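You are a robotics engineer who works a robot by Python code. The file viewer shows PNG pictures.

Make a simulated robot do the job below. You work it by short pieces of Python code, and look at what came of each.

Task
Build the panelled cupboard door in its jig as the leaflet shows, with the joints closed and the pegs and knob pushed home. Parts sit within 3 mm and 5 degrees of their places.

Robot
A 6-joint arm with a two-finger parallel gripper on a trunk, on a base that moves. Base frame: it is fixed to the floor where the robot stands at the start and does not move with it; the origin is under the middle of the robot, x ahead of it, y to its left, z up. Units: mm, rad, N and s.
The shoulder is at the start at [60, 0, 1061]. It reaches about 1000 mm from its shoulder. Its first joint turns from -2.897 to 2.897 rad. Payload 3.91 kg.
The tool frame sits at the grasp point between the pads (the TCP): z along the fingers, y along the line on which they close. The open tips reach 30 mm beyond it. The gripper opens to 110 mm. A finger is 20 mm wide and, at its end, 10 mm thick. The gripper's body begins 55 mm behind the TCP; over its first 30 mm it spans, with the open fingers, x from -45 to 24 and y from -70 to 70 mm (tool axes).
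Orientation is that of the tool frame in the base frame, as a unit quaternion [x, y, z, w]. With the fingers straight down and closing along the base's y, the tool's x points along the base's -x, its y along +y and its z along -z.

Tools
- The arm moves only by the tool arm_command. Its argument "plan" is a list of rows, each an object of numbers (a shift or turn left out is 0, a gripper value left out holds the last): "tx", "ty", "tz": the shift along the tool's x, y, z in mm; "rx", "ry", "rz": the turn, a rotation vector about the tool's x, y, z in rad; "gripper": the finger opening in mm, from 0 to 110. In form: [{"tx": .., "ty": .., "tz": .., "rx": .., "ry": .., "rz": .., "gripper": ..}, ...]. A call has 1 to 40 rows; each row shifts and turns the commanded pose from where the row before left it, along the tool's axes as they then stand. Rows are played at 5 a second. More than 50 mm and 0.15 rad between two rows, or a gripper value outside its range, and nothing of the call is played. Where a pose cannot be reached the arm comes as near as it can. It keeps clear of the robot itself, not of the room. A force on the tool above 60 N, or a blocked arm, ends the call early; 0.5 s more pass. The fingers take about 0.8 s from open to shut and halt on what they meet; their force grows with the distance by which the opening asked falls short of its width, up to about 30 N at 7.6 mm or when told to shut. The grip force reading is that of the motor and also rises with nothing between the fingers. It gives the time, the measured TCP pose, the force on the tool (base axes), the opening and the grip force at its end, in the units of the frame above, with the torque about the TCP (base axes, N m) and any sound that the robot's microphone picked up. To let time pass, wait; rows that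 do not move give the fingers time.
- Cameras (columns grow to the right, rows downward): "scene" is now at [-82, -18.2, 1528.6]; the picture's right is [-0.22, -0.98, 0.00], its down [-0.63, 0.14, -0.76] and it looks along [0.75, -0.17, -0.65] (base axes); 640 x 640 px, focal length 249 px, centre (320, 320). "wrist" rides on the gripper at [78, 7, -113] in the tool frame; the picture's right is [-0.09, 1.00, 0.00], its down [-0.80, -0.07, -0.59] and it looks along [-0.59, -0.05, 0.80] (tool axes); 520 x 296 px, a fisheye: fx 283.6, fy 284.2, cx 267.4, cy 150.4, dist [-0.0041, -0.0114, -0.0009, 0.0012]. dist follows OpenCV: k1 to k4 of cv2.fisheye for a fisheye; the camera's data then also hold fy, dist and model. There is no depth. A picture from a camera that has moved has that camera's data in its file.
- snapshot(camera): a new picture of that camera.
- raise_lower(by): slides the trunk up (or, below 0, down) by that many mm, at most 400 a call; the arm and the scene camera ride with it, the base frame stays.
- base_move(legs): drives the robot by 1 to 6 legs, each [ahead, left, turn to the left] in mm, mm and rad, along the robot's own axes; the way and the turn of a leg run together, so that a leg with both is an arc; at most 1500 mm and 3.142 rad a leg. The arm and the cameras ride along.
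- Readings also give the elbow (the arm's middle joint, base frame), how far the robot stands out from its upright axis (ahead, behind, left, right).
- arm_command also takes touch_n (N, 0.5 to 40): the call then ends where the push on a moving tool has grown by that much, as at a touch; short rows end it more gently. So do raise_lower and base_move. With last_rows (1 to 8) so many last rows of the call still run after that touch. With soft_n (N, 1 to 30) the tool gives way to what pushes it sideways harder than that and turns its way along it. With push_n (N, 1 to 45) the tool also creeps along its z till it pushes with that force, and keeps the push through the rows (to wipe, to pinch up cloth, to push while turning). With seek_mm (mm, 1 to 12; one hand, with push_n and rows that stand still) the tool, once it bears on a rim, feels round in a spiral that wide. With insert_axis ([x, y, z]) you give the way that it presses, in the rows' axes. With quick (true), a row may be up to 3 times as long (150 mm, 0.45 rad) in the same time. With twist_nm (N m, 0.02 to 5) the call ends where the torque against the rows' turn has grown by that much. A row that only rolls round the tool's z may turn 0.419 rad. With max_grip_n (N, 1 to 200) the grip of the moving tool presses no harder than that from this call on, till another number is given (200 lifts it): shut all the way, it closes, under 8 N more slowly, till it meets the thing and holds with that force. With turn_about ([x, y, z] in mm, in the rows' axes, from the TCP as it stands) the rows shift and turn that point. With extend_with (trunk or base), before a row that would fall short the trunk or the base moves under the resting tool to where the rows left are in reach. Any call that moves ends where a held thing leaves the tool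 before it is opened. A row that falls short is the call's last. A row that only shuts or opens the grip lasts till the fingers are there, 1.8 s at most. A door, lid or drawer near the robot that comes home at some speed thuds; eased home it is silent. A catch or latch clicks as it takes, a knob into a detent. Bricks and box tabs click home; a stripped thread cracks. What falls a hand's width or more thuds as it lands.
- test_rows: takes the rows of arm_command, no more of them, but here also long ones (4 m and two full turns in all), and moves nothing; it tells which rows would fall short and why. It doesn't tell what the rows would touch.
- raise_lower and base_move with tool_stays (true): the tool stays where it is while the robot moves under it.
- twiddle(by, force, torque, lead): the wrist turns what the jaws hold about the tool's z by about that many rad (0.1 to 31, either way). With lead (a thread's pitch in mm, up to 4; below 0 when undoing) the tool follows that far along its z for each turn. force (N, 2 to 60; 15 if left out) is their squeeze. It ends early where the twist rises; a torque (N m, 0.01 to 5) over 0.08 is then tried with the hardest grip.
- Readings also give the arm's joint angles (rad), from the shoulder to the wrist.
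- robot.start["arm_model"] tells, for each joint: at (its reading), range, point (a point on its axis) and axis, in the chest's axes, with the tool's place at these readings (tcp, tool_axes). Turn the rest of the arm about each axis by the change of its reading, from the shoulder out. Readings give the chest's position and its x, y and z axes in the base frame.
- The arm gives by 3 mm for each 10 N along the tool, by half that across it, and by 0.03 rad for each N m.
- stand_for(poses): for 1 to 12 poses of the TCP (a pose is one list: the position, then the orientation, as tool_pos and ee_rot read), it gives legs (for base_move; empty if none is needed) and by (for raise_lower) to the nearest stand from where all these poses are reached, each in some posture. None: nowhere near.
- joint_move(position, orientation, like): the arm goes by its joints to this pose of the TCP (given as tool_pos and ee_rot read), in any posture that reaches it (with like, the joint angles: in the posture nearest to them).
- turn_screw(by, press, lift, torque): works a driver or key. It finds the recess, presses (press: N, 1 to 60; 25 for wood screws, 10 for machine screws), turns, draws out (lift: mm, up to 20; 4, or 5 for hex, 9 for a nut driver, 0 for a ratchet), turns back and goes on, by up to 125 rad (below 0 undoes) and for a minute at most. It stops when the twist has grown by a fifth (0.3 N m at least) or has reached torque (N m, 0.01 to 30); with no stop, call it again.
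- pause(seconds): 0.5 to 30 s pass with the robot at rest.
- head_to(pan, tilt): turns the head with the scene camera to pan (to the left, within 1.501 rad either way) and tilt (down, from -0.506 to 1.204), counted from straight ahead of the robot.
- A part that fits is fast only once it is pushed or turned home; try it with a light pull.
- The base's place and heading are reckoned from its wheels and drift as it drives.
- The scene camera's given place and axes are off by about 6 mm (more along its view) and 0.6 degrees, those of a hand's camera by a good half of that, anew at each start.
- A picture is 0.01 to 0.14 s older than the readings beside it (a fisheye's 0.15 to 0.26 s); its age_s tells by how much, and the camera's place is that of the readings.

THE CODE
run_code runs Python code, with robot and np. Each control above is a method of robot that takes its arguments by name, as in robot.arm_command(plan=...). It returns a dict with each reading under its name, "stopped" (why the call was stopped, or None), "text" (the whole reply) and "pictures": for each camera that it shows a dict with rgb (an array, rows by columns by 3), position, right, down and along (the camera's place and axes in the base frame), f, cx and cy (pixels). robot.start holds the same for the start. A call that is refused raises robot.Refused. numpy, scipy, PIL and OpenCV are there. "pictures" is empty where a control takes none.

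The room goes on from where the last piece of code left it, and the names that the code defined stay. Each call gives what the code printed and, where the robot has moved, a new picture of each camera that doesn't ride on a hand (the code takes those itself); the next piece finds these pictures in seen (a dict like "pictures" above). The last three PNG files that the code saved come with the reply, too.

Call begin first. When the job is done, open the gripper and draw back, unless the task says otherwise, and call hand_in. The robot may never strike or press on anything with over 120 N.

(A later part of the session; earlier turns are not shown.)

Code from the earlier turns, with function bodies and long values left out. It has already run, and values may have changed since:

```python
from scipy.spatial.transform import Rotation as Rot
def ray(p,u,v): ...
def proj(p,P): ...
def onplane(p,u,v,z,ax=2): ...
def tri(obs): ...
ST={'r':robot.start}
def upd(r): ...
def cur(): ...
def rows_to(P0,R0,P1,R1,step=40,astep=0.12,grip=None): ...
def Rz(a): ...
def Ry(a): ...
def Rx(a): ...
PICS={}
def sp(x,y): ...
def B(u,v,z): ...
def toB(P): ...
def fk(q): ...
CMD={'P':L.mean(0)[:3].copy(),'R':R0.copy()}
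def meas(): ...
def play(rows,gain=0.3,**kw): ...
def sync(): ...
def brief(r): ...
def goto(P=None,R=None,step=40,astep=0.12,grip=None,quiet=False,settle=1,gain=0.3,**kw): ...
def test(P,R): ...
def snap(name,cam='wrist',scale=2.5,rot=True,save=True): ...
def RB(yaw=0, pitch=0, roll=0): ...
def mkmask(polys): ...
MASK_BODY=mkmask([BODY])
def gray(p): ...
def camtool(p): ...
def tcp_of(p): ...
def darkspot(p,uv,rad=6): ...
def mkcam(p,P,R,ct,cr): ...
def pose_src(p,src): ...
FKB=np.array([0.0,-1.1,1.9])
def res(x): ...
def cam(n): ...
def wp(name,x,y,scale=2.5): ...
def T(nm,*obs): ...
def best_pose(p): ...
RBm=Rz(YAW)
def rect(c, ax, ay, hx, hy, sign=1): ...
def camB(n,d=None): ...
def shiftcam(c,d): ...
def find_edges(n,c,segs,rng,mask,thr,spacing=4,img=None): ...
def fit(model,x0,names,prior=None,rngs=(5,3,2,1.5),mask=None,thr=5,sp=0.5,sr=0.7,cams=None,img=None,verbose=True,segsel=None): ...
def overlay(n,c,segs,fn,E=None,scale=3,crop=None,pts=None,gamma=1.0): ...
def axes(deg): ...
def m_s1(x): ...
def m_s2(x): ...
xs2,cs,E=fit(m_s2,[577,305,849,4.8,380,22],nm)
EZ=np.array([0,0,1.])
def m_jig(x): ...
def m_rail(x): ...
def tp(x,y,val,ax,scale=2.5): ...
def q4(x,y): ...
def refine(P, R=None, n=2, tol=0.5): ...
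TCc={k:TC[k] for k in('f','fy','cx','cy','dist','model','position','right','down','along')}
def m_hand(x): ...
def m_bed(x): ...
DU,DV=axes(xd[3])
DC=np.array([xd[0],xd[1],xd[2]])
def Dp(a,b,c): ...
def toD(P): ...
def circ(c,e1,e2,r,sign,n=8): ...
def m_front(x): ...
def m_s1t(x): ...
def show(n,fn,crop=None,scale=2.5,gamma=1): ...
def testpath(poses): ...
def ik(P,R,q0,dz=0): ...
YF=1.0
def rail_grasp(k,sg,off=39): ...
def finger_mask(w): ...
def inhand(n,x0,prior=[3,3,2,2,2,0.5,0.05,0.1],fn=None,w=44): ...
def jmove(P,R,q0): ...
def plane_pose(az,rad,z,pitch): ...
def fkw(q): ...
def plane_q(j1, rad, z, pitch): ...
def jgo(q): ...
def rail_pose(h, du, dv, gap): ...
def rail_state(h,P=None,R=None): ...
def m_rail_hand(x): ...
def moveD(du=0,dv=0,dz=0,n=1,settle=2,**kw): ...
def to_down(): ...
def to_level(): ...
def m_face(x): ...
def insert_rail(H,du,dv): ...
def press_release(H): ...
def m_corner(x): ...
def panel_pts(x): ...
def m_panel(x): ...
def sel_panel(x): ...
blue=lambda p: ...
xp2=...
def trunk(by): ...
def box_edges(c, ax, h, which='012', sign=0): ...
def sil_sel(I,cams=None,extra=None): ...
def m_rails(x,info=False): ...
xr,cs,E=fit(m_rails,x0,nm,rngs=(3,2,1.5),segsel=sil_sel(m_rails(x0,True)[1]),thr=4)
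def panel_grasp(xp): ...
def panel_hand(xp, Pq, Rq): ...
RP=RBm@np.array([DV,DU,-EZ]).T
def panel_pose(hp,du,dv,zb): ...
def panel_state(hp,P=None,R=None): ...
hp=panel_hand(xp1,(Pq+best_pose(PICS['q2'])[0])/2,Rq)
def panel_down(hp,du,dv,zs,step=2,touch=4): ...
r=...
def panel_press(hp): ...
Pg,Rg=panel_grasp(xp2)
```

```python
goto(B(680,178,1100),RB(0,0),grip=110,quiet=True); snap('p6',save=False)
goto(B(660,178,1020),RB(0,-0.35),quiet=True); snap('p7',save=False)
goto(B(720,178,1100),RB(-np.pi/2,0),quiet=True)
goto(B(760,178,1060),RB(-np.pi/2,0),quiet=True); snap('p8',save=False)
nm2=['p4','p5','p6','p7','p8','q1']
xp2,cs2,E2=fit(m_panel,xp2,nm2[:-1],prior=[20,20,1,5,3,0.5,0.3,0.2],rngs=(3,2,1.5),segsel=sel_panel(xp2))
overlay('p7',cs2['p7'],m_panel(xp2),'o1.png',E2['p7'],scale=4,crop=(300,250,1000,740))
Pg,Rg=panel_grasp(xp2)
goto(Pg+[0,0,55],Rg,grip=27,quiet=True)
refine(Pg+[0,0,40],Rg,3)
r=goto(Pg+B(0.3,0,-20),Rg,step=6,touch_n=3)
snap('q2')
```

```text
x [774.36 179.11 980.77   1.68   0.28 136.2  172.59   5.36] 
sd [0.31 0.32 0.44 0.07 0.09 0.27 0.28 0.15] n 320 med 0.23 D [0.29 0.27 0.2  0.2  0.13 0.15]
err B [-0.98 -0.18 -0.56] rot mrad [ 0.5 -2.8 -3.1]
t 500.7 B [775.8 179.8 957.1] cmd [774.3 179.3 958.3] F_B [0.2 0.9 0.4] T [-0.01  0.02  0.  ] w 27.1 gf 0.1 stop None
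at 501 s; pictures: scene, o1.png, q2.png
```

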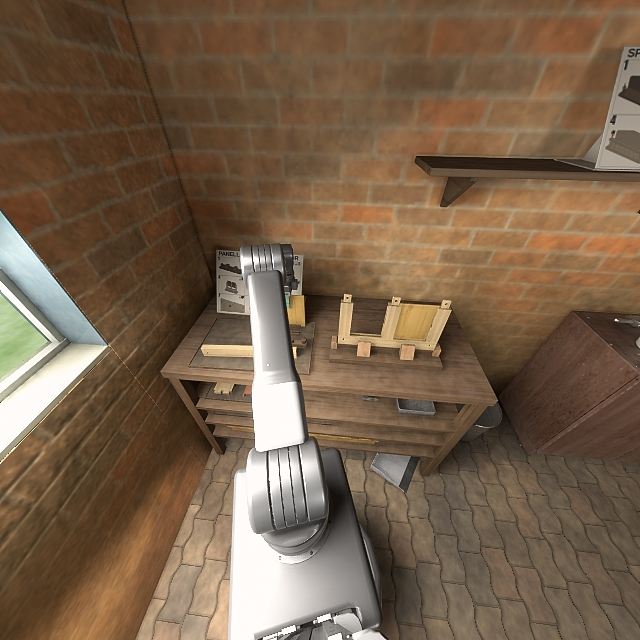

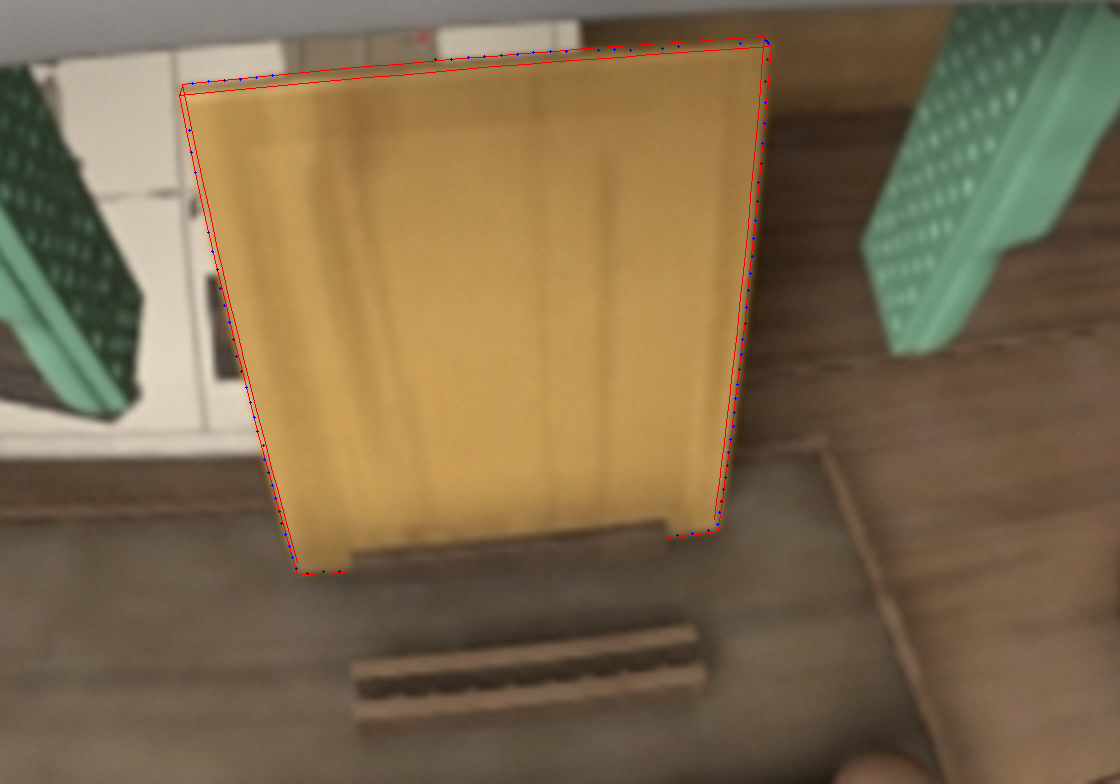

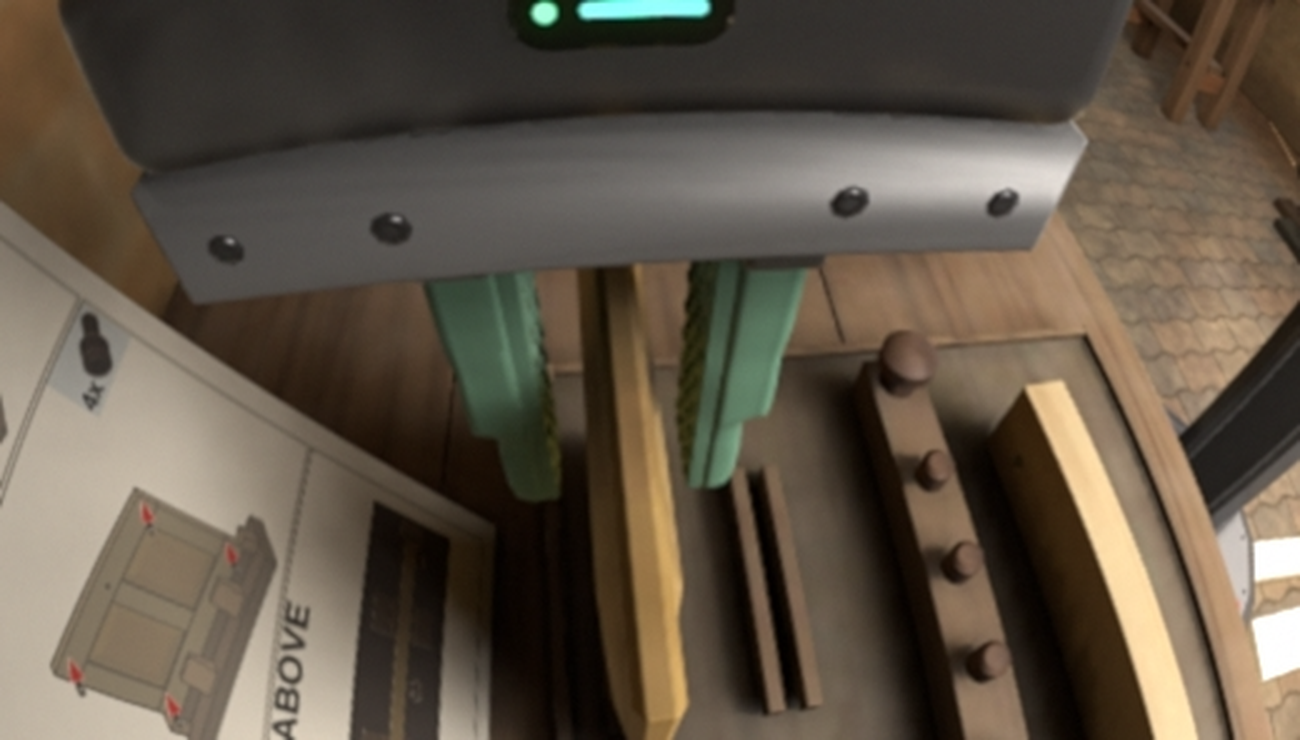

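```python
r=play([{'gripper':0},{},{},{}]); brief(r)
snap('q3',save=False); Pq,Rq=best_pose(PICS['q3']); print(toB(Pq),toB(Rot.from_matrix(Rq@Rg.T).as_rotvec())*1000, toB(best_pose(PICS['q2'])[0]))
hp=panel_hand(xp2,(Pq+best_pose(PICS['q2'])[0])/2,Rq); print(hp)
r=goto(CMD['P']+[0,0,25],step=5,settle=3,touch_n=8)
goto(B(720,178,1060),quiet=True)
goto(B(640,100,1270),quiet=True)
DVL=83.9
P_,R_=panel_pose(hp,0.1,DVL,202)
goto(P_+[0,0,15],R_,step=30,quiet=True)
refine(P_,R_,3)
snap('q5'); print(panel_state(hp,*best_pose(PICS['q5'])))
r=panel_down(hp,0.1,DVL,[180,165])
if not r['stopped']:
    refine(*panel_pose(hp,0.1,DVL,163),3); print(panel_state(hp))
    r=panel_down(hp,0.1,DVL,[150,135],step=1.5)
```

```text
t 502.6 B [775.8 179.9 957.4] cmd [774.8 179.5 958. ] F_B [0.  0.3 0.9] T [-0.01  0.04 -0.04] w 14.5 gf 29.8 stop None
    ['meanF_B [-0.23 -0.12 -0.11]']
[774.771 180.064 957.023] [-0.333 -0.427  4.188] [774.622 179.976 956.891]
(array([ -0.902,   1.   , -23.817]), array([[ 1.,  0.,  0.],
       [ 0.,  1.,  0.],
       [-0.,  0.,  1.]]))
t 504.9 B [775.  179.1 982.1] cmd [774.8 179.4 982.7] F_B [ 0.  -0.1 -2.2] T [ 0.01 -0.01  0.02] w 14.5 gf 30.1 stop None
    ['meanF_B [-0.55  0.23 -1.63]']
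err B [ 0.92 -0.29 -1.03] rot mrad [ 2.  -1.2 -4.4]
(array([  0.6,  83.9, 374.4]), array([  1.3,  83.9, 201.4]), array([-0.  , -0.21, -0.03]))
t 515.9 B [ 648.  -150.4 1230.6] cmd [ 648.4 -151.1 1228.6] F_B [ 0.3 -0.4 -3.1] T [-0.04  0.03  0.01] w 14.5 gf 30.3 stop None
    ['meanF_B [-0.05 -0.17 -2.01]']
(array([ -0.4,  84.8, 353.5]), array([  0.1,  85. , 180.5]), array([ 0.05, -0.16, -0.25]))
t 518.1 B [ 648.  -149.5 1214.5] cmd [ 648.3 -150.6 1213.9] F_B [ 0.1  0.1 -1.2] T [-0.03  0.01  0.02] w 14.5 gf 30.3 stop None
    ['meanF_B [ 0.06 -0.32 -1.94]']
(array([ -0.4,  85.3, 338.3]), array([ -0.2,  85.6, 165.3]), array([ 0.11, -0.07, -0.25]))
err B [-0.2  -0.78  0.3 ] rot mrad [ 1.5  1.6 -1.6]
(array([ -0.1,  83.1, 336.3]), array([ -0.3,  83.3, 163.3]), array([ 0.09,  0.09, -0.09]))
t 522.3 B [ 650.8 -150.4 1199.1] cmd [ 649.1 -150.9 1198.8] F_B [ 0.1  0.1 -1.3] T [ 0.01 -0.02 -0.02] w 14.5 gf 29.8 stop None
    ['meanF_B [ 0.02 -0.03 -1.84]']
(array([  2. ,  84. , 322.5]), array([  1.5,  84.5, 149.5]), array([ 0.15,  0.19, -0.09]))
t 525.1 B [ 648.5 -150.9 1184.5] cmd [ 648.4 -151.  1183.9] F_B [ 1.5  0.1 -2.2] T [-0.02 -0.06  0.01] w 14.5 gf 29.8 stop None
    ['meanF_B [ 0.25 -0.   -2.27]']
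(array([ -0.5,  83.4, 307.5]), array([ -0.3,  83.8, 134.5]), array([ 0.11, -0.07, -0.09]))
at 525 s; pictures: scene, q5.png
```

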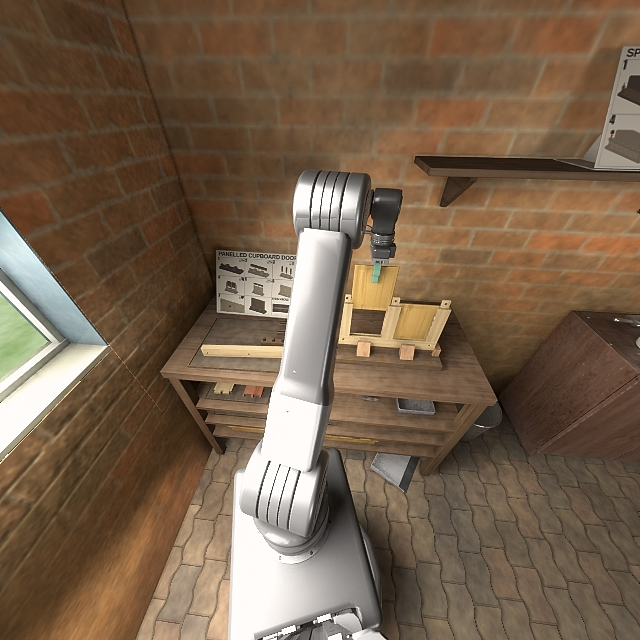

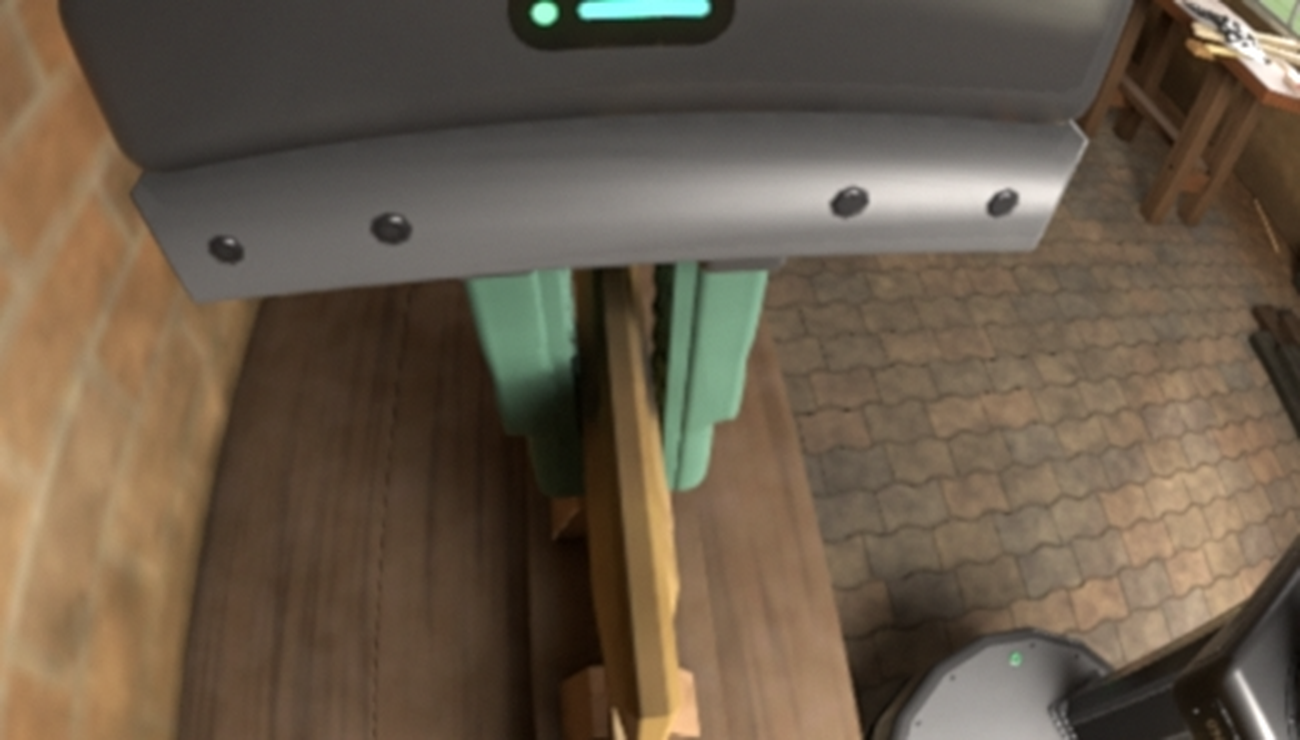

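```python
r=panel_down(hp,0.1,DVL,[100,60,20,4],step=3,touch=5)
if not r['stopped']: r=panel_down(hp,0.1,DVL,[-11],step=1.2,touch=5)
if panel_state(hp)[1][2]<-4:
    panel_press(hp)
    goto(B(650,-150,1190),grip=110,quiet=True)
    goto(B(620,-140,1190),RB(0,0),quiet=True); snap('u1',save=False)
    goto(B(610,-236,1220),RB(0,0),quiet=True); snap('u2',save=False)
    goto(B(620,-330,1190),RB(0,0),quiet=True); snap('u3',save=False)
    goto(B(540,-330,1130),RB(0,-0.4),quiet=True); snap('u4')
    goto(B(540,-140,1130),RB(0,-0.4),quiet=True); snap('u5')
```

```text
t 528.1 B [ 647.7 -152.  1148.2] cmd [ 648.2 -151.3 1148.5] F_B [ 0.2 -0.5 -1.6] T [ 0.02 -0.03  0.01] w 14.5 gf 30.2 stop None
    ['meanF_B [ 0.3   0.47 -2.05]']
(array([ -1. ,  82.5, 271.9]), array([-0.8, 82.9, 98.9]), array([ 0.11, -0.07, -0.09]))
t 531.5 B [ 648.5 -151.9 1108.5] cmd [ 648.5 -151.3 1108.6] F_B [ 0.8  0.6 -2.2] T [ 0.01  0.04 -0.01] w 14.5 gf 30.7 stop None
    ['meanF_B [-0.56  0.2  -2.32]']
(array([  0.2,  82.8, 231.8]), array([ 0.1, 83.4, 58.8]), array([ 0.18,  0.03, -0.09]))
t 534.9 B [ 646.6 -151.6 1069.2] cmd [ 648.4 -151.1 1068.6] F_B [ 1.4  0.8 -2.8] T [ 0.01 -0.15  0.11] w 14.5 gf 30.1 stop None
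    ['meanF_B [ 1.02 -0.28 -2.25]']
(array([ -1.6,  82.7, 192.8]), array([-1.2, 83.4, 19.8]), array([ 0.21, -0.13,  0.07]))
t 536.7 B [ 648.7 -151.5 1052.3] cmd [ 648.5 -151.2 1052.5] F_B [-0.1 -0.1 -1.9] T [0.02 0.01 0.02] w 14.5 gf 30.1 stop None
    ['meanF_B [ 0.17  0.13 -1.9 ]']
(array([ -0.1,  83.1, 175.6]), array([-0.1, 83.6,  2.6]), array([ 0.18,  0.03, -0.09]))
t 539.5 B [ 647.1 -151.3 1043.9] cmd [ 647.1 -151.3 1043.9] F_B [ 0.5  0.1 -2.2] T [-0.    0.01 -0.01] w 14.5 gf 30.2 stop stopped in row 12: the force on the tool changed by as much as was asked; the commanded pose now lies on the row's line, as far along as the tool got
    ["stopped in row 12: the force on the tool changed by as much as was asked; the commanded pose now lies on the row's line, as far along as the tool got"]
(array([ -0.9,  83.5, 167.1]), array([-0.4, 82.4, -5.9]), array([-0.37, -0.15,  0.07]))
[-0.2 -1.4  2.4] (array([ -0.9,  83.3, 166.8]), array([-0.3, 82.5, -6.2]))
[-0.1 -2.   4.4] (array([ -1.4,  82.9, 167. ]), array([-0.8, 82.5, -6. ]))
[-0.3 -3.4  7.1] (array([ -0.7,  83.3, 167.3]), array([-0.6, 82.9, -5.7]))
[ 0.3 -1.4 11.2] (array([ -0.8,  82.9, 167.4]), array([-0.7, 82.5, -5.6]))
t 543.4 B [ 647.4 -151.3 1043.7] cmd [ 647.1 -151.3 1041.9] F_B [-0.3 -1.6 -0.1] T [0.14 0.03 0.  ] w 14.5 gf 30.3 stop None
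    ['meanF_B [-0.36 -0.3   1.61]']
t 544.8 B [ 647.6 -150.2 1043.3] cmd [ 647.1 -151.3 1041.9] F_B [ 0.2  0.1 -0.9] T [-0.    0.01 -0.01] w 31.6 gf 0.0 stop None
    ['meanF_B [-0.07 -0.21  0.68]']
t 546.4 B [ 648.9 -150.2 1142. ] cmd [ 647.1 -151.3 1141.9] F_B [0.7 0.1 0.6] T [ 0.    0.02 -0.01] w 31.6 gf 0.2 stop None
    ['meanF_B [-0.42  0.15  0.05]']
at 559 s; pictures: scene, u4.png, u5.png
```

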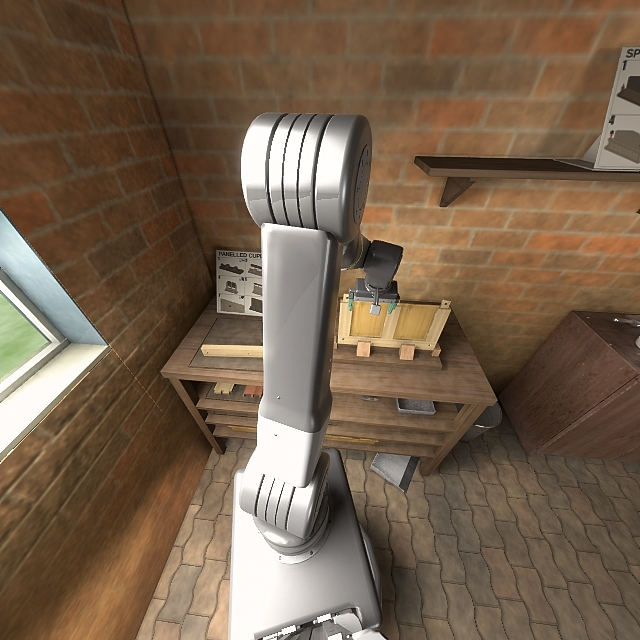

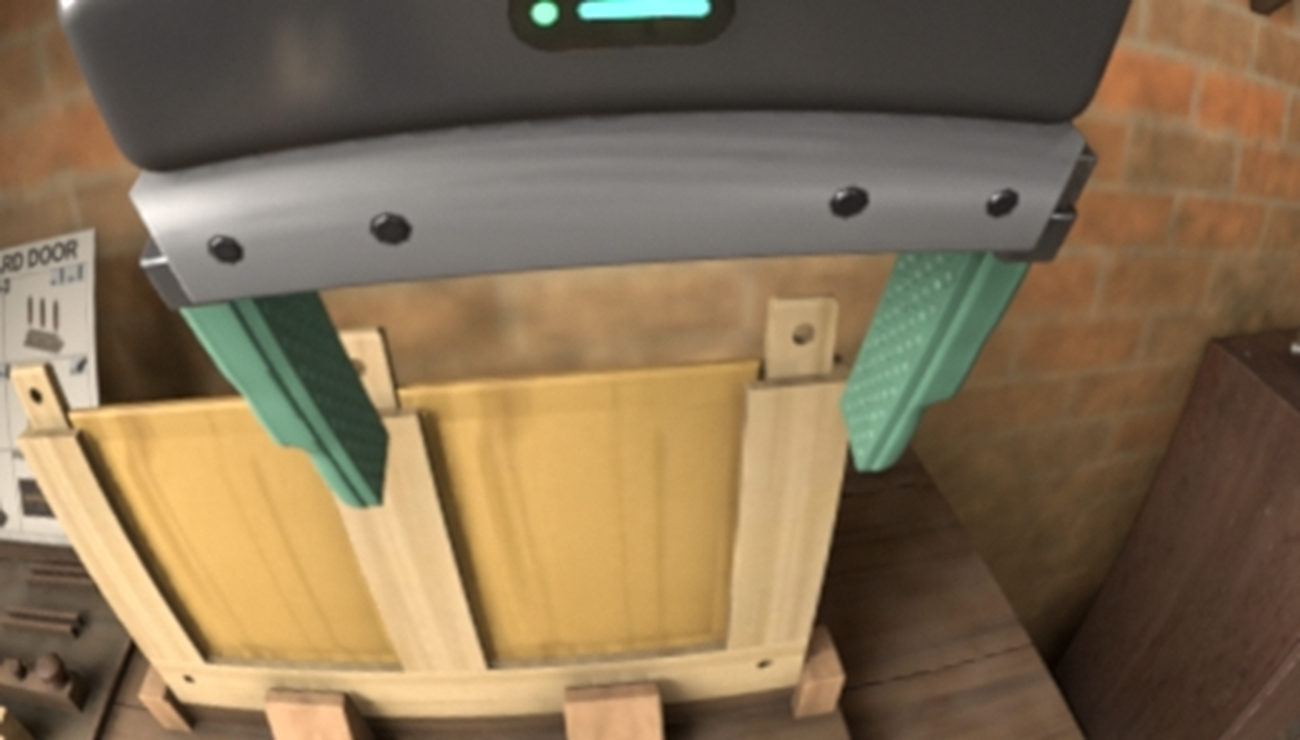

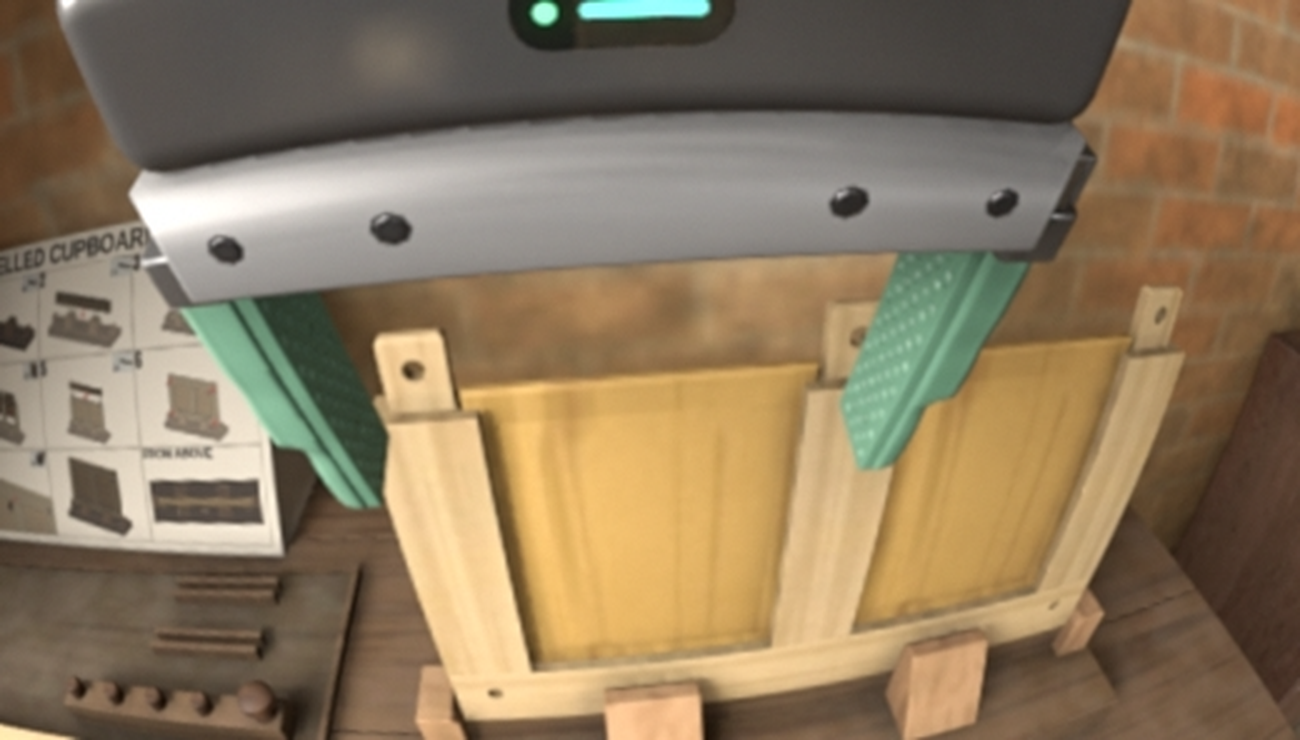

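```python
goto(B(620,-140,1200),RB(-0.7,0),quiet=True)
goto(B(650,-200,1190),RB(-np.pi/2,0),quiet=True); snap('u6',save=False)
goto(B(650,-360,1190),RB(-np.pi/2,0),quiet=True); snap('u7',save=False)
goto(B(650,-40,1190),RB(-np.pi/2,0),quiet=True); snap('u8',save=False)
def m_rails2(x,info=False):
    S,I=m_rails(x[:11],True)
    keep=[i for i in range(len(S)) if not(I[i][0][2]<DC[2]+150 and abs(toD(I[i][0])[1])<180)]
    S=[S[i] for i in keep]; I=[I[i] for i in keep]
    for k,v in enumerate((83.5,-83.5)):
        m=Dp(2.8,v,x[11+k]); S.append((m-55*DV,m+55*DV,-EZ-DU,0)); I.append((m,EZ,DU))
    return (S,I) if info else S
nm=['u%d'%i for i in range(1,9)]
x0=np.r_[xr,165.5,165.5]
xr2,cs,E=fit(m_rails2,x0,nm,rngs=(3,2,1.5),prior=[3]*6+[.5,.2,.2,.5,.5,3,3],segsel=sil_sel(m_rails2(x0,True)[1]),thr=4)
print('tops du',xr2[9]+xr2[0:6:2]*1.15,'dv',xr2[10]+xr2[1:6:2]*1.15)
goto(B(560,150,1190),quiet=True)
goto(B(580,200,970),RB(-np.pi/2,0.1),quiet=True); snap('v1',save=False)
goto(B(570,430,970),RB(-np.pi/2,0.15),quiet=True); snap('v2',save=False)
goto(B(540,306,1030),RB(0,0.15),quiet=True); snap('v3')
xs2b,cs,E=fit(m_s2,xs2,['v1','v2','v3','s1','s2','s3','s4','s5','s6','c1'],prior=[5,5,0.3,2,0.3,1])
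```

```text
x [  0.01   1.01   0.     0.68  -0.19   0.46 190.39   6.78  26.17  -0.2   -0.49 165.29 165.14] 
sd [0.26 0.31 0.28 0.28 0.28 0.32 0.29 0.15 0.15 0.25 0.29 0.33 0.31] n 572 med 0.27 D [0.59 0.35 0.62 0.48 0.45 0.5 ]
tops du [-0.188 -0.199 -0.42 ] dv [0.673 0.293 0.039]
x [576.73 306.1  851.29   4.42 378.25  22.39] 
sd [0.19 0.22 0.25 0.03 0.25 0.07] n 515 med 0.2 D [0.46 0.75 0.39 0.33 0.22 0.23]
at 579 s; pictures: scene, v3.png
```

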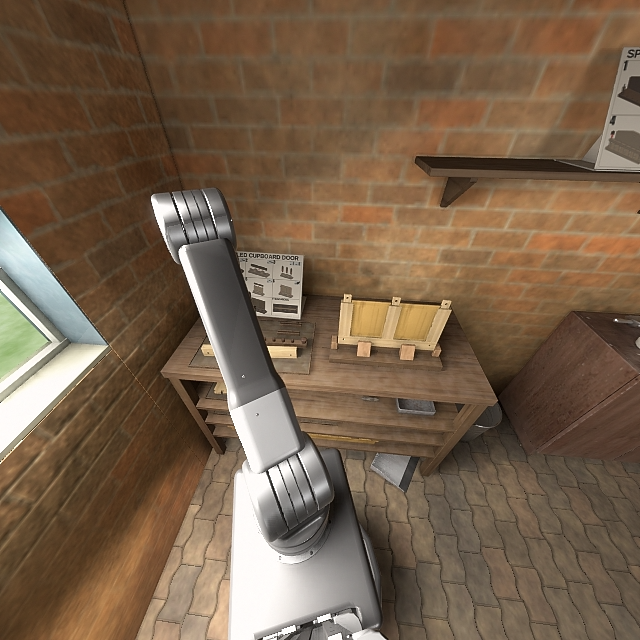

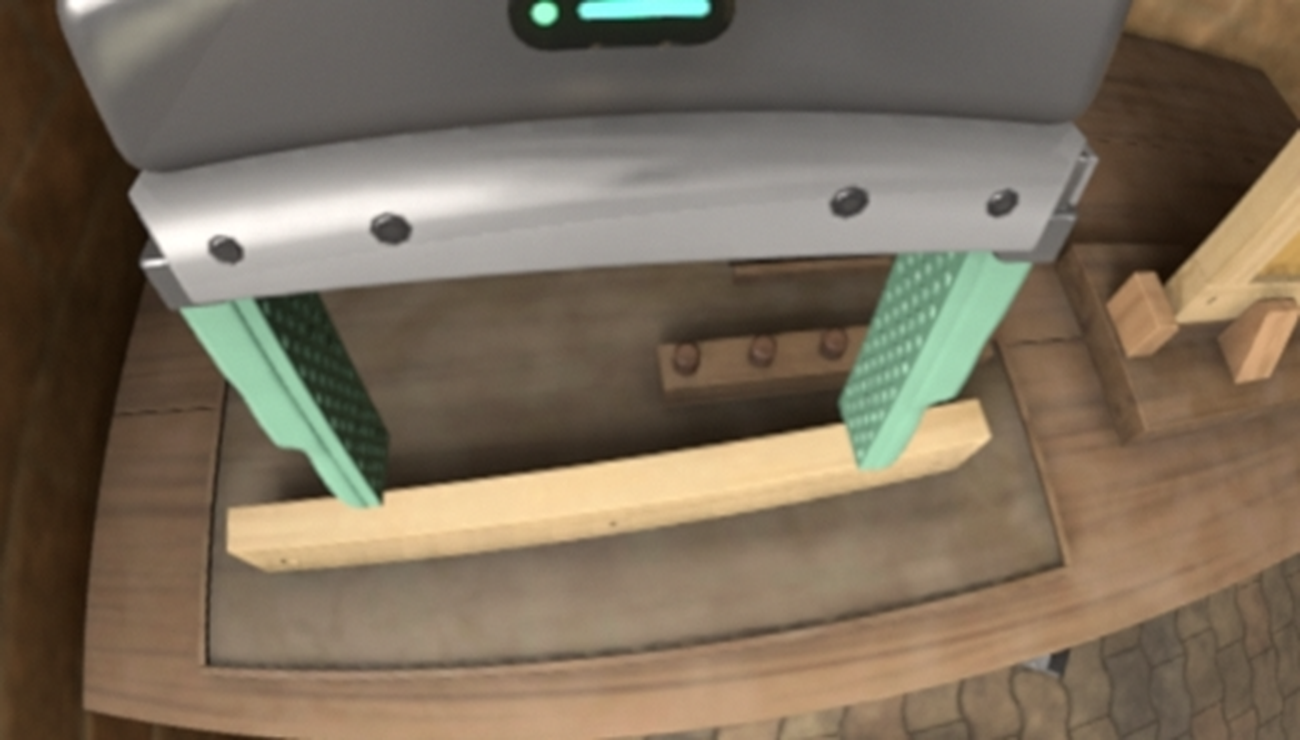

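```python
Rg=RB(-np.pi/2+np.radians(xs2b[3])); Pg=B(xs2b[0],xs2b[1],847.5)-YF*Rg[:,1]
goto(Pg+[0,0,120],Rg,grip=34,quiet=True)
refine(Pg+[0,0,42],Rg,3)
r=goto(Pg,Rg,step=8,touch_n=5)
refine(Pg,Rg,2)
snap('g2',save=False)
r=play([{'gripper':0},{},{},{}]); brief(r)
snap('g3',save=False)
Pq,Rq=best_pose(PICS['g3']); print(toB(Pq),toB(Rot.from_matrix(Rq@Rg.T).as_rotvec())*1000, toB(best_pose(PICS['g2'])[0]))
def m_hand2(x):
    y,z,a,b,Th=x; ex=np.array([1,np.radians(a),np.radians(b)]); ey=np.array([0,1.,0]); c=np.array([0,y,z]); S=[]
    for s in(1,-1):
        S.append((c+s*Th/2*ey+22*ex,c+s*Th/2*ey+65*ex,-s*ey,0)); S.append((c+s*Th/2*ey-30*ex,c+s*Th/2*ey-15*ex,-s*ey,0))
    return S
def hand2(n,fn=None):
    x,cs,E=fit(m_hand2,[1,-3.8,0,0,22],[n],prior=[3,0.3,2,0.2,1],cams={n:TCc},mask=MASK_BODY,sp=0.01,sr=0.01,rngs=(2.5,1.5,1.5),thr=3)
    if fn: overlay(n,TCc,m_hand2(x),fn,E[n],scale=5,crop=(450,250,850,740))
    return x
hand2('g3')
goto(CMD['P']+[0,0,20],step=10,settle=3)
goto(CMD['P']+[0,0,100],step=25,settle=3)
snap('g4',save=False); x=hand2('g4','o1.png')
```

```text
err B [ 0.9   0.01 -0.73] rot mrad [-4.4  0.5 -5.4]
t 586.4 B [576.3 307.2 848.7] cmd [575.9 306.4 847.9] F_B [-0.1  0.5 -0.3] T [0.01 0.01 0.02] w 33.6 gf 0.1 stop None
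err B [-0.52  0.81 -0.33] rot mrad [3.3 5.  1.8]
t 589.3 B [577.4 307.1 850. ] cmd [576.  306.7 848.1] F_B [-0.3 -0.4  0.1] T [-0.42 -0.02 -0.1 ] w 21.8 gf 29.8 stop None
    ['meanF_B [-0.17  0.21  0.14]']
[576.074 307.731 848.835] [2.472 3.714 4.562] [575.692 307.178 847.487]
x [ 1.26 -3.79  0.4   0.   21.49] 
sd [0.08 0.3  0.1  0.2  0.1 ] n 55 med 0.17 D [0. 0. 0. 0. 0. 0.]
t 590.9 B [577.2 308.1 868.3] cmd [576.4 307.1 868.2] F_B [-0.3 -0.2 -1.1] T [-0.03  0.01  0.02] w 21.8 gf 30.2 stop None
    ['meanF_B [-0.52  0.01 -1.43]']
t 592.4 B [576.2 306.8 966.1] cmd [576.3 307.  967.5] F_B [-0.3  0.  -1.3] T [ 0.01 -0.01  0.01] w 21.8 gf 29.6 stop None
    ['meanF_B [-0.15  0.15 -1.27]']
x [ 1.23 -3.79  0.25  0.03 21.29] 
sd [0.1  0.3  0.13 0.2  0.1 ] n 56 med 0.2 D [0. 0. 0. 0. 0. 0.]
at 593 s; pictures: scene, o1.png
```

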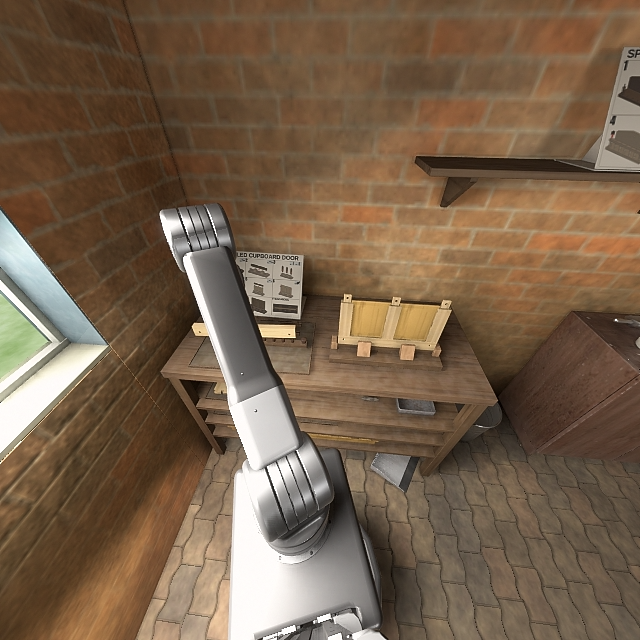

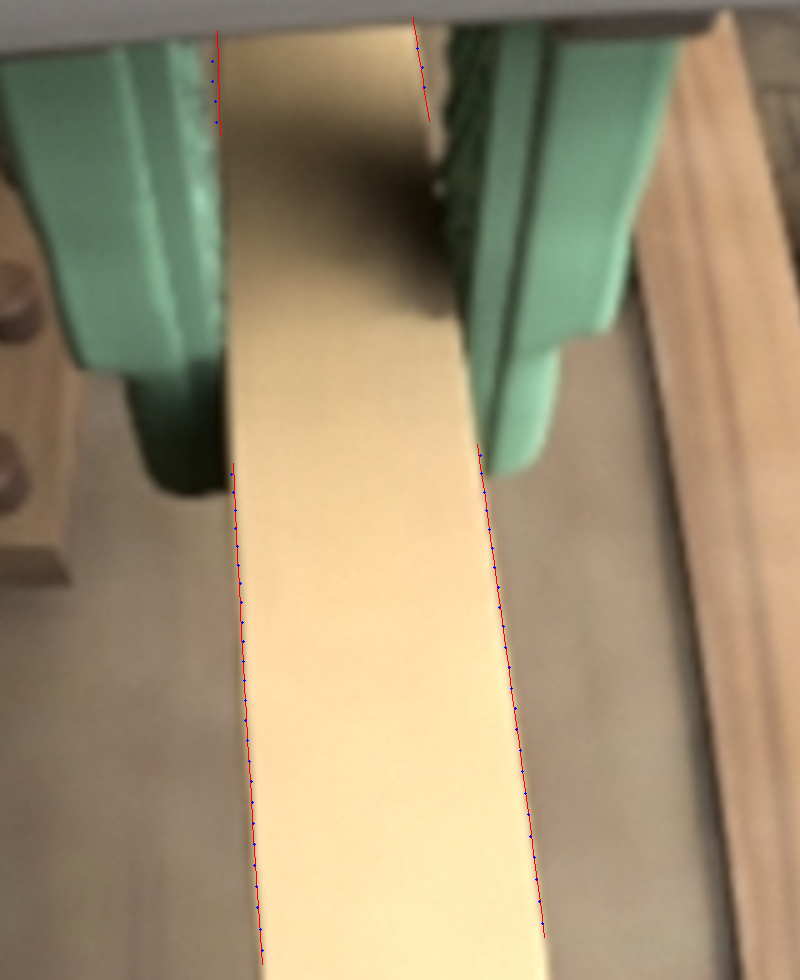

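```python
Pq=(Pq+best_pose(PICS['g2'])[0])/2
ctr=Rq.T@(B(xs2b[0],xs2b[1],851.3)-Pq); ctr[1]=1.2; print(ctr)
hs=(ctr,Rot.from_rotvec([0,-0.0015,np.radians(0.28)]).as_matrix())
def top_pose(du,dv,zb,yaw=0):
    c,Rh=hs; R=Rz(yaw)@RP@Rh.T; bot=c+Rh[:,2]*44.2
    return RBm@Dp(du,dv,zb)-R@bot,R
def top_state(P=None,R=None):
    if P is None: m=meas(); P=(m[0]+m[2]-FKB)/2; R=m[1]
    c,Rh=hs; bot=c+Rh[:,2]*44.2
    return [toD(toB(P+R@(bot+s*167*Rh[:,0]))).round(1) for s in(1,0,-1)]
goto(B(560,280,1200),quiet=True)
P_,R_=top_pose(-0.2,0.35,240)
goto(B(570,-150,1200),R_,step=30,quiet=True)
goto(P_,R_,step=25,quiet=True)
P_,R_=top_pose(-0.2,0.35,196); goto(P_,R_,step=10,touch_n=4,quiet=True); refine(P_,R_,4); print(top_state())
snap('g5'); print(top_state(*best_pose(PICS['g5'])))
def top_down(zs,step=1.5,touch=5,du=-0.2,dv=0.35):
    for zb in zs:
        P_,R_=top_pose(du,dv,zb); r=goto(P_,R_,step=step,touch_n=touch,settle=2); print(top_state())
        if r['stopped']: break
    return r
r=top_down([186,178])
```

```text
[-1.414  1.2   -3.145]
err B [-0.54 -0.57  0.25] rot mrad [-0.3  1.6 -0.9]
[array([ -0.7, 166.8, 196.2]), array([ -0.8,  -0.2, 196.3]), array([  -1. , -167.2,  196.3])]
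[array([ -0.7, 167. , 196. ]), array([ -0.8,   0. , 196.1]), array([  -0.8, -167. ,  196.3])]
t 607.5 B [ 649.9 -233.4 1126.6] cmd [ 649.1 -233.9 1126.5] F_B [-0.4  0.3 -2. ] T [-0.02  0.   -0.02] w 21.8 gf 30.1 stop None
    ['meanF_B [ 0.09 -0.02 -1.84]']
[array([  1.3, 168.5, 185.8]), array([  1.1,   1.5, 185.7]), array([   0.9, -165.5,  185.6])]
t 609.3 B [ 649.7 -233.3 1119.3] cmd [ 649.1 -233.8 1118.7] F_B [ 0.  -0.4 -1.8] T [-0.03  0.02 -0.01] w 21.8 gf 30.0 stop None
    ['meanF_B [ 0.01 -0.29 -2.04]']
[array([  0.4, 168.2, 178. ]), array([  0.3,   1.2, 177.9]), array([   0.1, -165.8,  177.8])]
at 609 s; pictures: scene, g5.png
```

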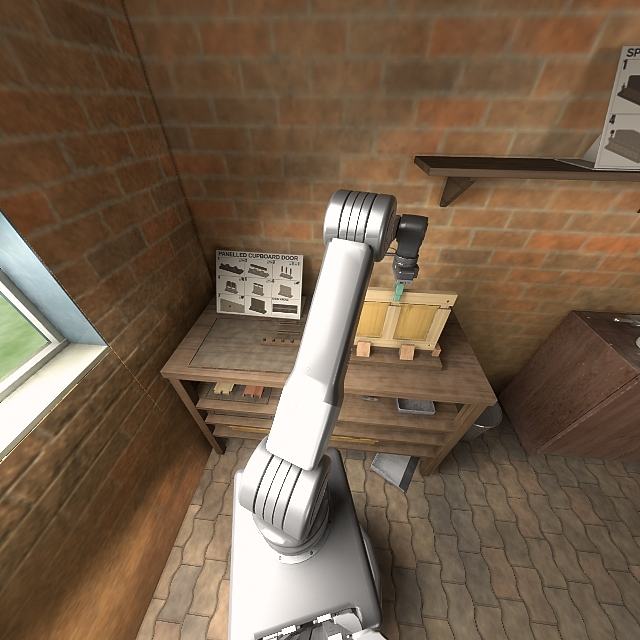

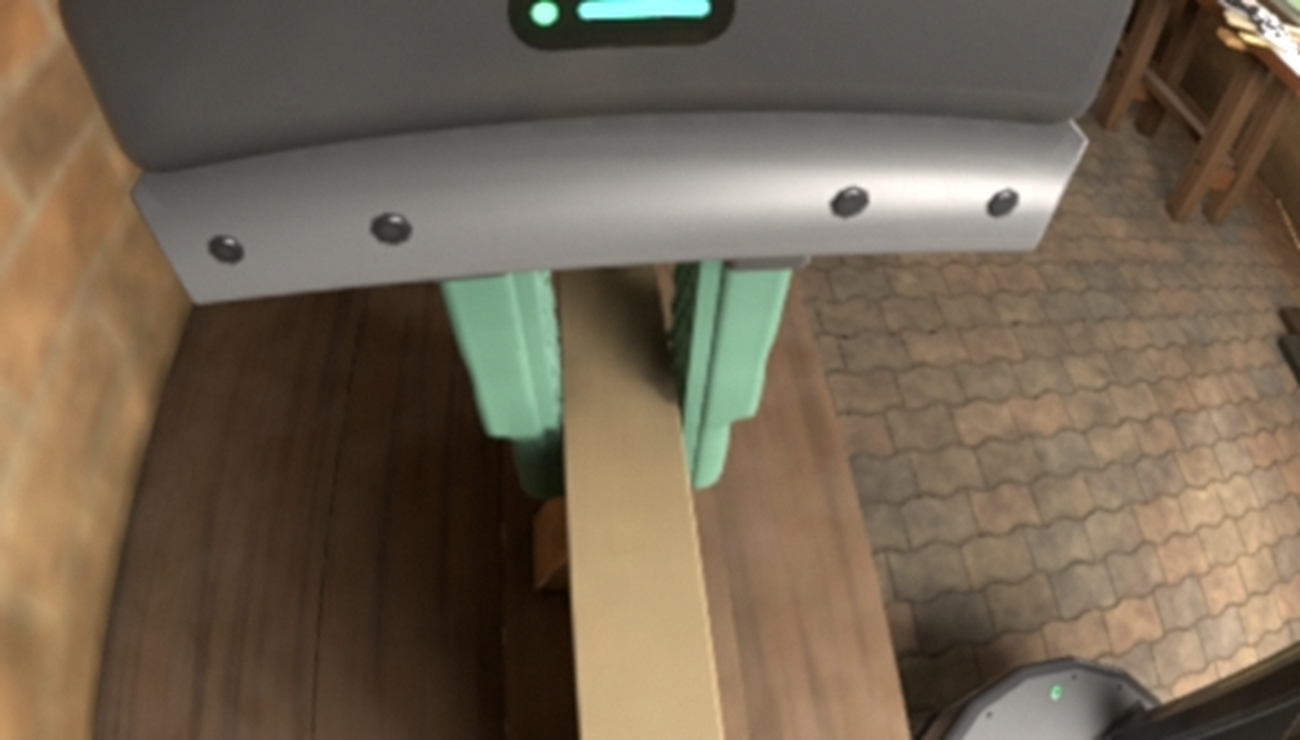

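```python
r=top_down([168,160],step=1.2,touch=6)
if not r['stopped']:
    tot=0
    for i in range(12):
        r=moveD(0,0,-1.5); tot+=1.5; print(toB(r['mean force']).round(1),toB(r['wrist_torque']).round(2),top_state(),r['width'])
        if r['mean force'][2]>26: break
    brief(r)
```

```text
t 611.7 B [ 648.2 -234.  1109.1] cmd [ 648.6 -234.1 1108.7] F_B [ 0.1  0.8 -1.2] T [ 0.02 -0.02  0.01] w 21.8 gf 30.3 stop None
    ['meanF_B [ 0.47  0.58 -1.6 ]']
[array([ -0.7, 167.4, 167.8]), array([ -0.9,   0.4, 167.7]), array([  -1.1, -166.6,  167.6])]
t 613.7 B [ 648.7 -235.4 1103. ] cmd [ 648.8 -234.1 1100.5] F_B [-1.3  0.2  3.2] T [0.03 0.02 0.  ] w 21.8 gf 30.4 stop None
    ['meanF_B [-0.22 -0.26  4.09]']
[array([ -0.2, 167.1, 161.8]), array([ -0.3,   0.1, 161.9]), array([  -0.5, -166.9,  162. ])]
[ 0.1 -0.3  6.2] [0.02 0.08 0.02] [array([ -0.2, 166.5, 161.5]), array([ -0.4,  -0.5, 161.4]), array([  -0.5, -167.5,  161.3])] 21.8
[-0.5 -1.7  8.4] [ 0.04  0.12 -0.02] [array([  0.3, 166.9, 161.8]), array([  0.1,  -0.1, 161.7]), array([  -0. , -167.1,  161.6])] 21.8
[-0.3 -0.4 12.6] [ 0.08  0.15 -0.06] [array([ -0.1, 166.7, 161.3]), array([ -0.3,  -0.3, 161.2]), array([  -0.4, -167.3,  161.1])] 21.8
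[-0.3  0.5 14.3] [0.09 0.18 0.01] [array([  0.4, 166.7, 161.3]), array([  0.3,  -0.3, 161.2]), array([   0.1, -167.3,  161.1])] 21.8
[ 0.7 -1.5 17.5] [ 0.09 -0.03 -0.02] [array([ -0.1, 166.5, 160.9]), array([ -0.3,  -0.5, 160.8]), array([  -0.4, -167.5,  160.7])] 21.8
[ 1.  -0.2 21.6] [ 0.14  0.   -0.05] [array([ -0.5, 166.9, 160.6]), array([ -0.7,  -0.1, 160.7]), array([  -0.8, -167.1,  160.8])] 21.8
[ 1.   0.6 25.6] [ 0.16  0.04 -0.03] [array([ -0.9, 166.9, 162.6]), array([ -0.8,  -0.1, 162.6]), array([  -0.6, -167.1,  162.7])] 21.8
[ 0.6  0.4 26.6] [ 0.13  0.11 -0.05] [array([  0.2, 167.3, 162. ]), array([ -0.2,   0.3, 162.1]), array([  -0.6, -166.7,  162.2])] 21.8
t 619.3 B [ 648.8 -235.  1104.1] cmd [ 648.8 -234.1 1088.5] F_B [ 0.7  0.3 28.1] T [ 0.13  0.11 -0.05] w 21.8 gf 29.7 stop None
    ['meanF_B [ 0.63  0.41 26.61]']
at 619 s; pictures: scene
```

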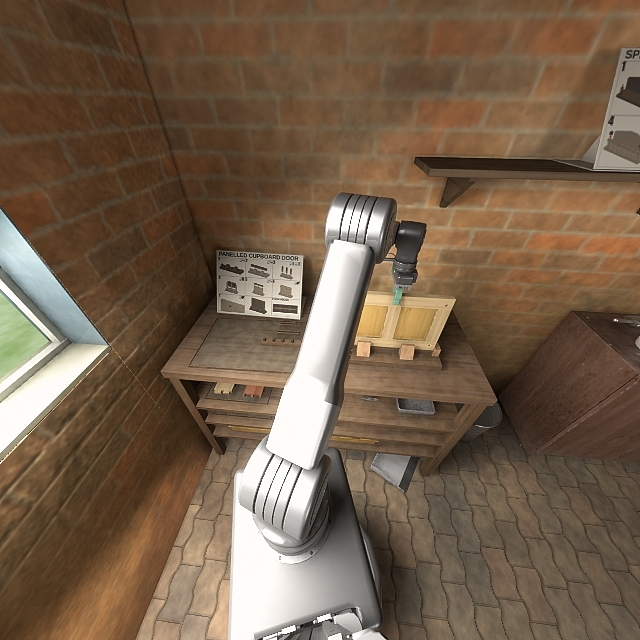

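```python
r=moveD(0,0,13,n=5); brief(r)
r=play([{'gripper':45},{},{},{}],gain=0); brief(r)
r=moveD(0,0,90,n=4); brief(r)
goto(B(620,-236,1230),RB(-0.7,0),grip=110,quiet=True)
goto(B(540,-236,1200),RB(0,-0.3),quiet=True)
goto(B(580,-236,1125),RB(0,-0.75),quiet=True); snap('x1'); print(ST['r']['joint angles'])
```

```text
t 620.8 B [ 650.1 -233.3 1103.3] cmd [ 648.8 -234.1 1101.5] F_B [-0.9 -1.1  0.3] T [-0.11 -0.03  0.  ] w 21.8 gf 30.1 stop None
    ['meanF_B [ 0.01 -0.71  0.42]']
t 622.2 B [ 650.6 -233.9 1103.1] cmd [ 648.8 -234.1 1101.5] F_B [-0.5  0.3 -0.2] T [0.01 0.01 0.  ] w 45.0 gf 0.1 stop None
    ['meanF_B [ 0.17 -0.24  0.09]']
t 623.6 B [ 651.  -234.7 1191.8] cmd [ 648.8 -234.1 1191.5] F_B [-0.   0.4  0. ] T [0.01 0.   0.  ] w 45.0 gf 0.0 stop None
    ['meanF_B [0.09 0.1  0.15]']
[0.792, 0.525, 0.0, 1.501, 0.661, 0.524, -0.951]
at 629 s; pictures: scene, x1.png
```

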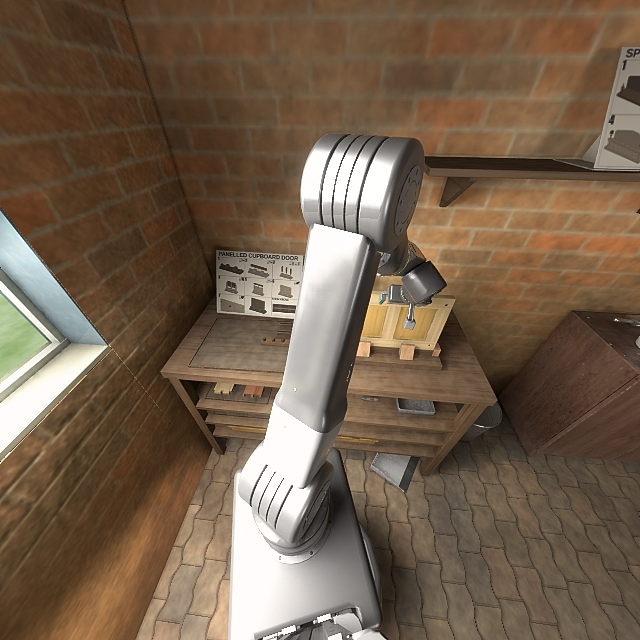

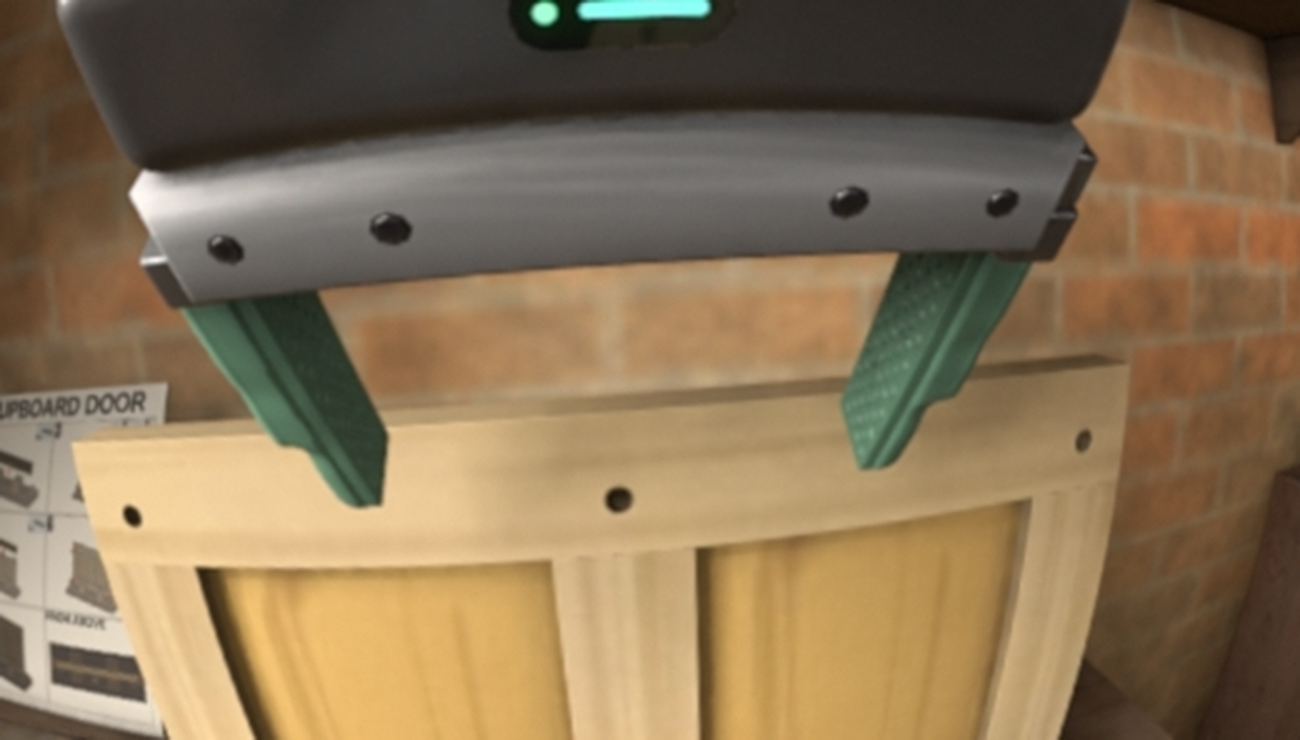

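```python
goto(B(540,-200,1200),RB(0,-0.2),quiet=True)
goto(B(560,180,1150),RB(0,0),quiet=True)
goto(B(640,200,910),RB(0,0),quiet=True); snap('e1',save=False)
goto(B(640,130,910),RB(0,0),quiet=True); snap('e2',save=False)
goto(B(640,130,880),RB(0,-0.55),quiet=True); snap('e3')
goto(B(640,230,880),RB(0,-0.55),quiet=True); snap('e4',save=False)
goto(B(648,240,930),RB(-np.pi/2,0),quiet=True); snap('e5',save=False)
goto(B(648,140,920),RB(-np.pi/2,0),quiet=True); snap('e6',save=False)
show('e3','o1.png',(380,270,900,620),7,0.7); show('e6','o2.png',(380,270,900,740),6,0.7)
```

```text
t 639.4 B [641.7 129.6 885. ] cmd [641.7 129.6 885. ] F_B [-0.3  0.3 -0.1] T [-0.03 -0.02  0.02] w 109.9 gf 0.1 stop None
    ["out of reach, approached as far as the arm can: row 5 (row 5: the arm can't take that pose from this posture; short by 5.0 mm and 0.105 rad)"]
at 647 s; pictures: scene, e3.png, o1.png, o2.png
```

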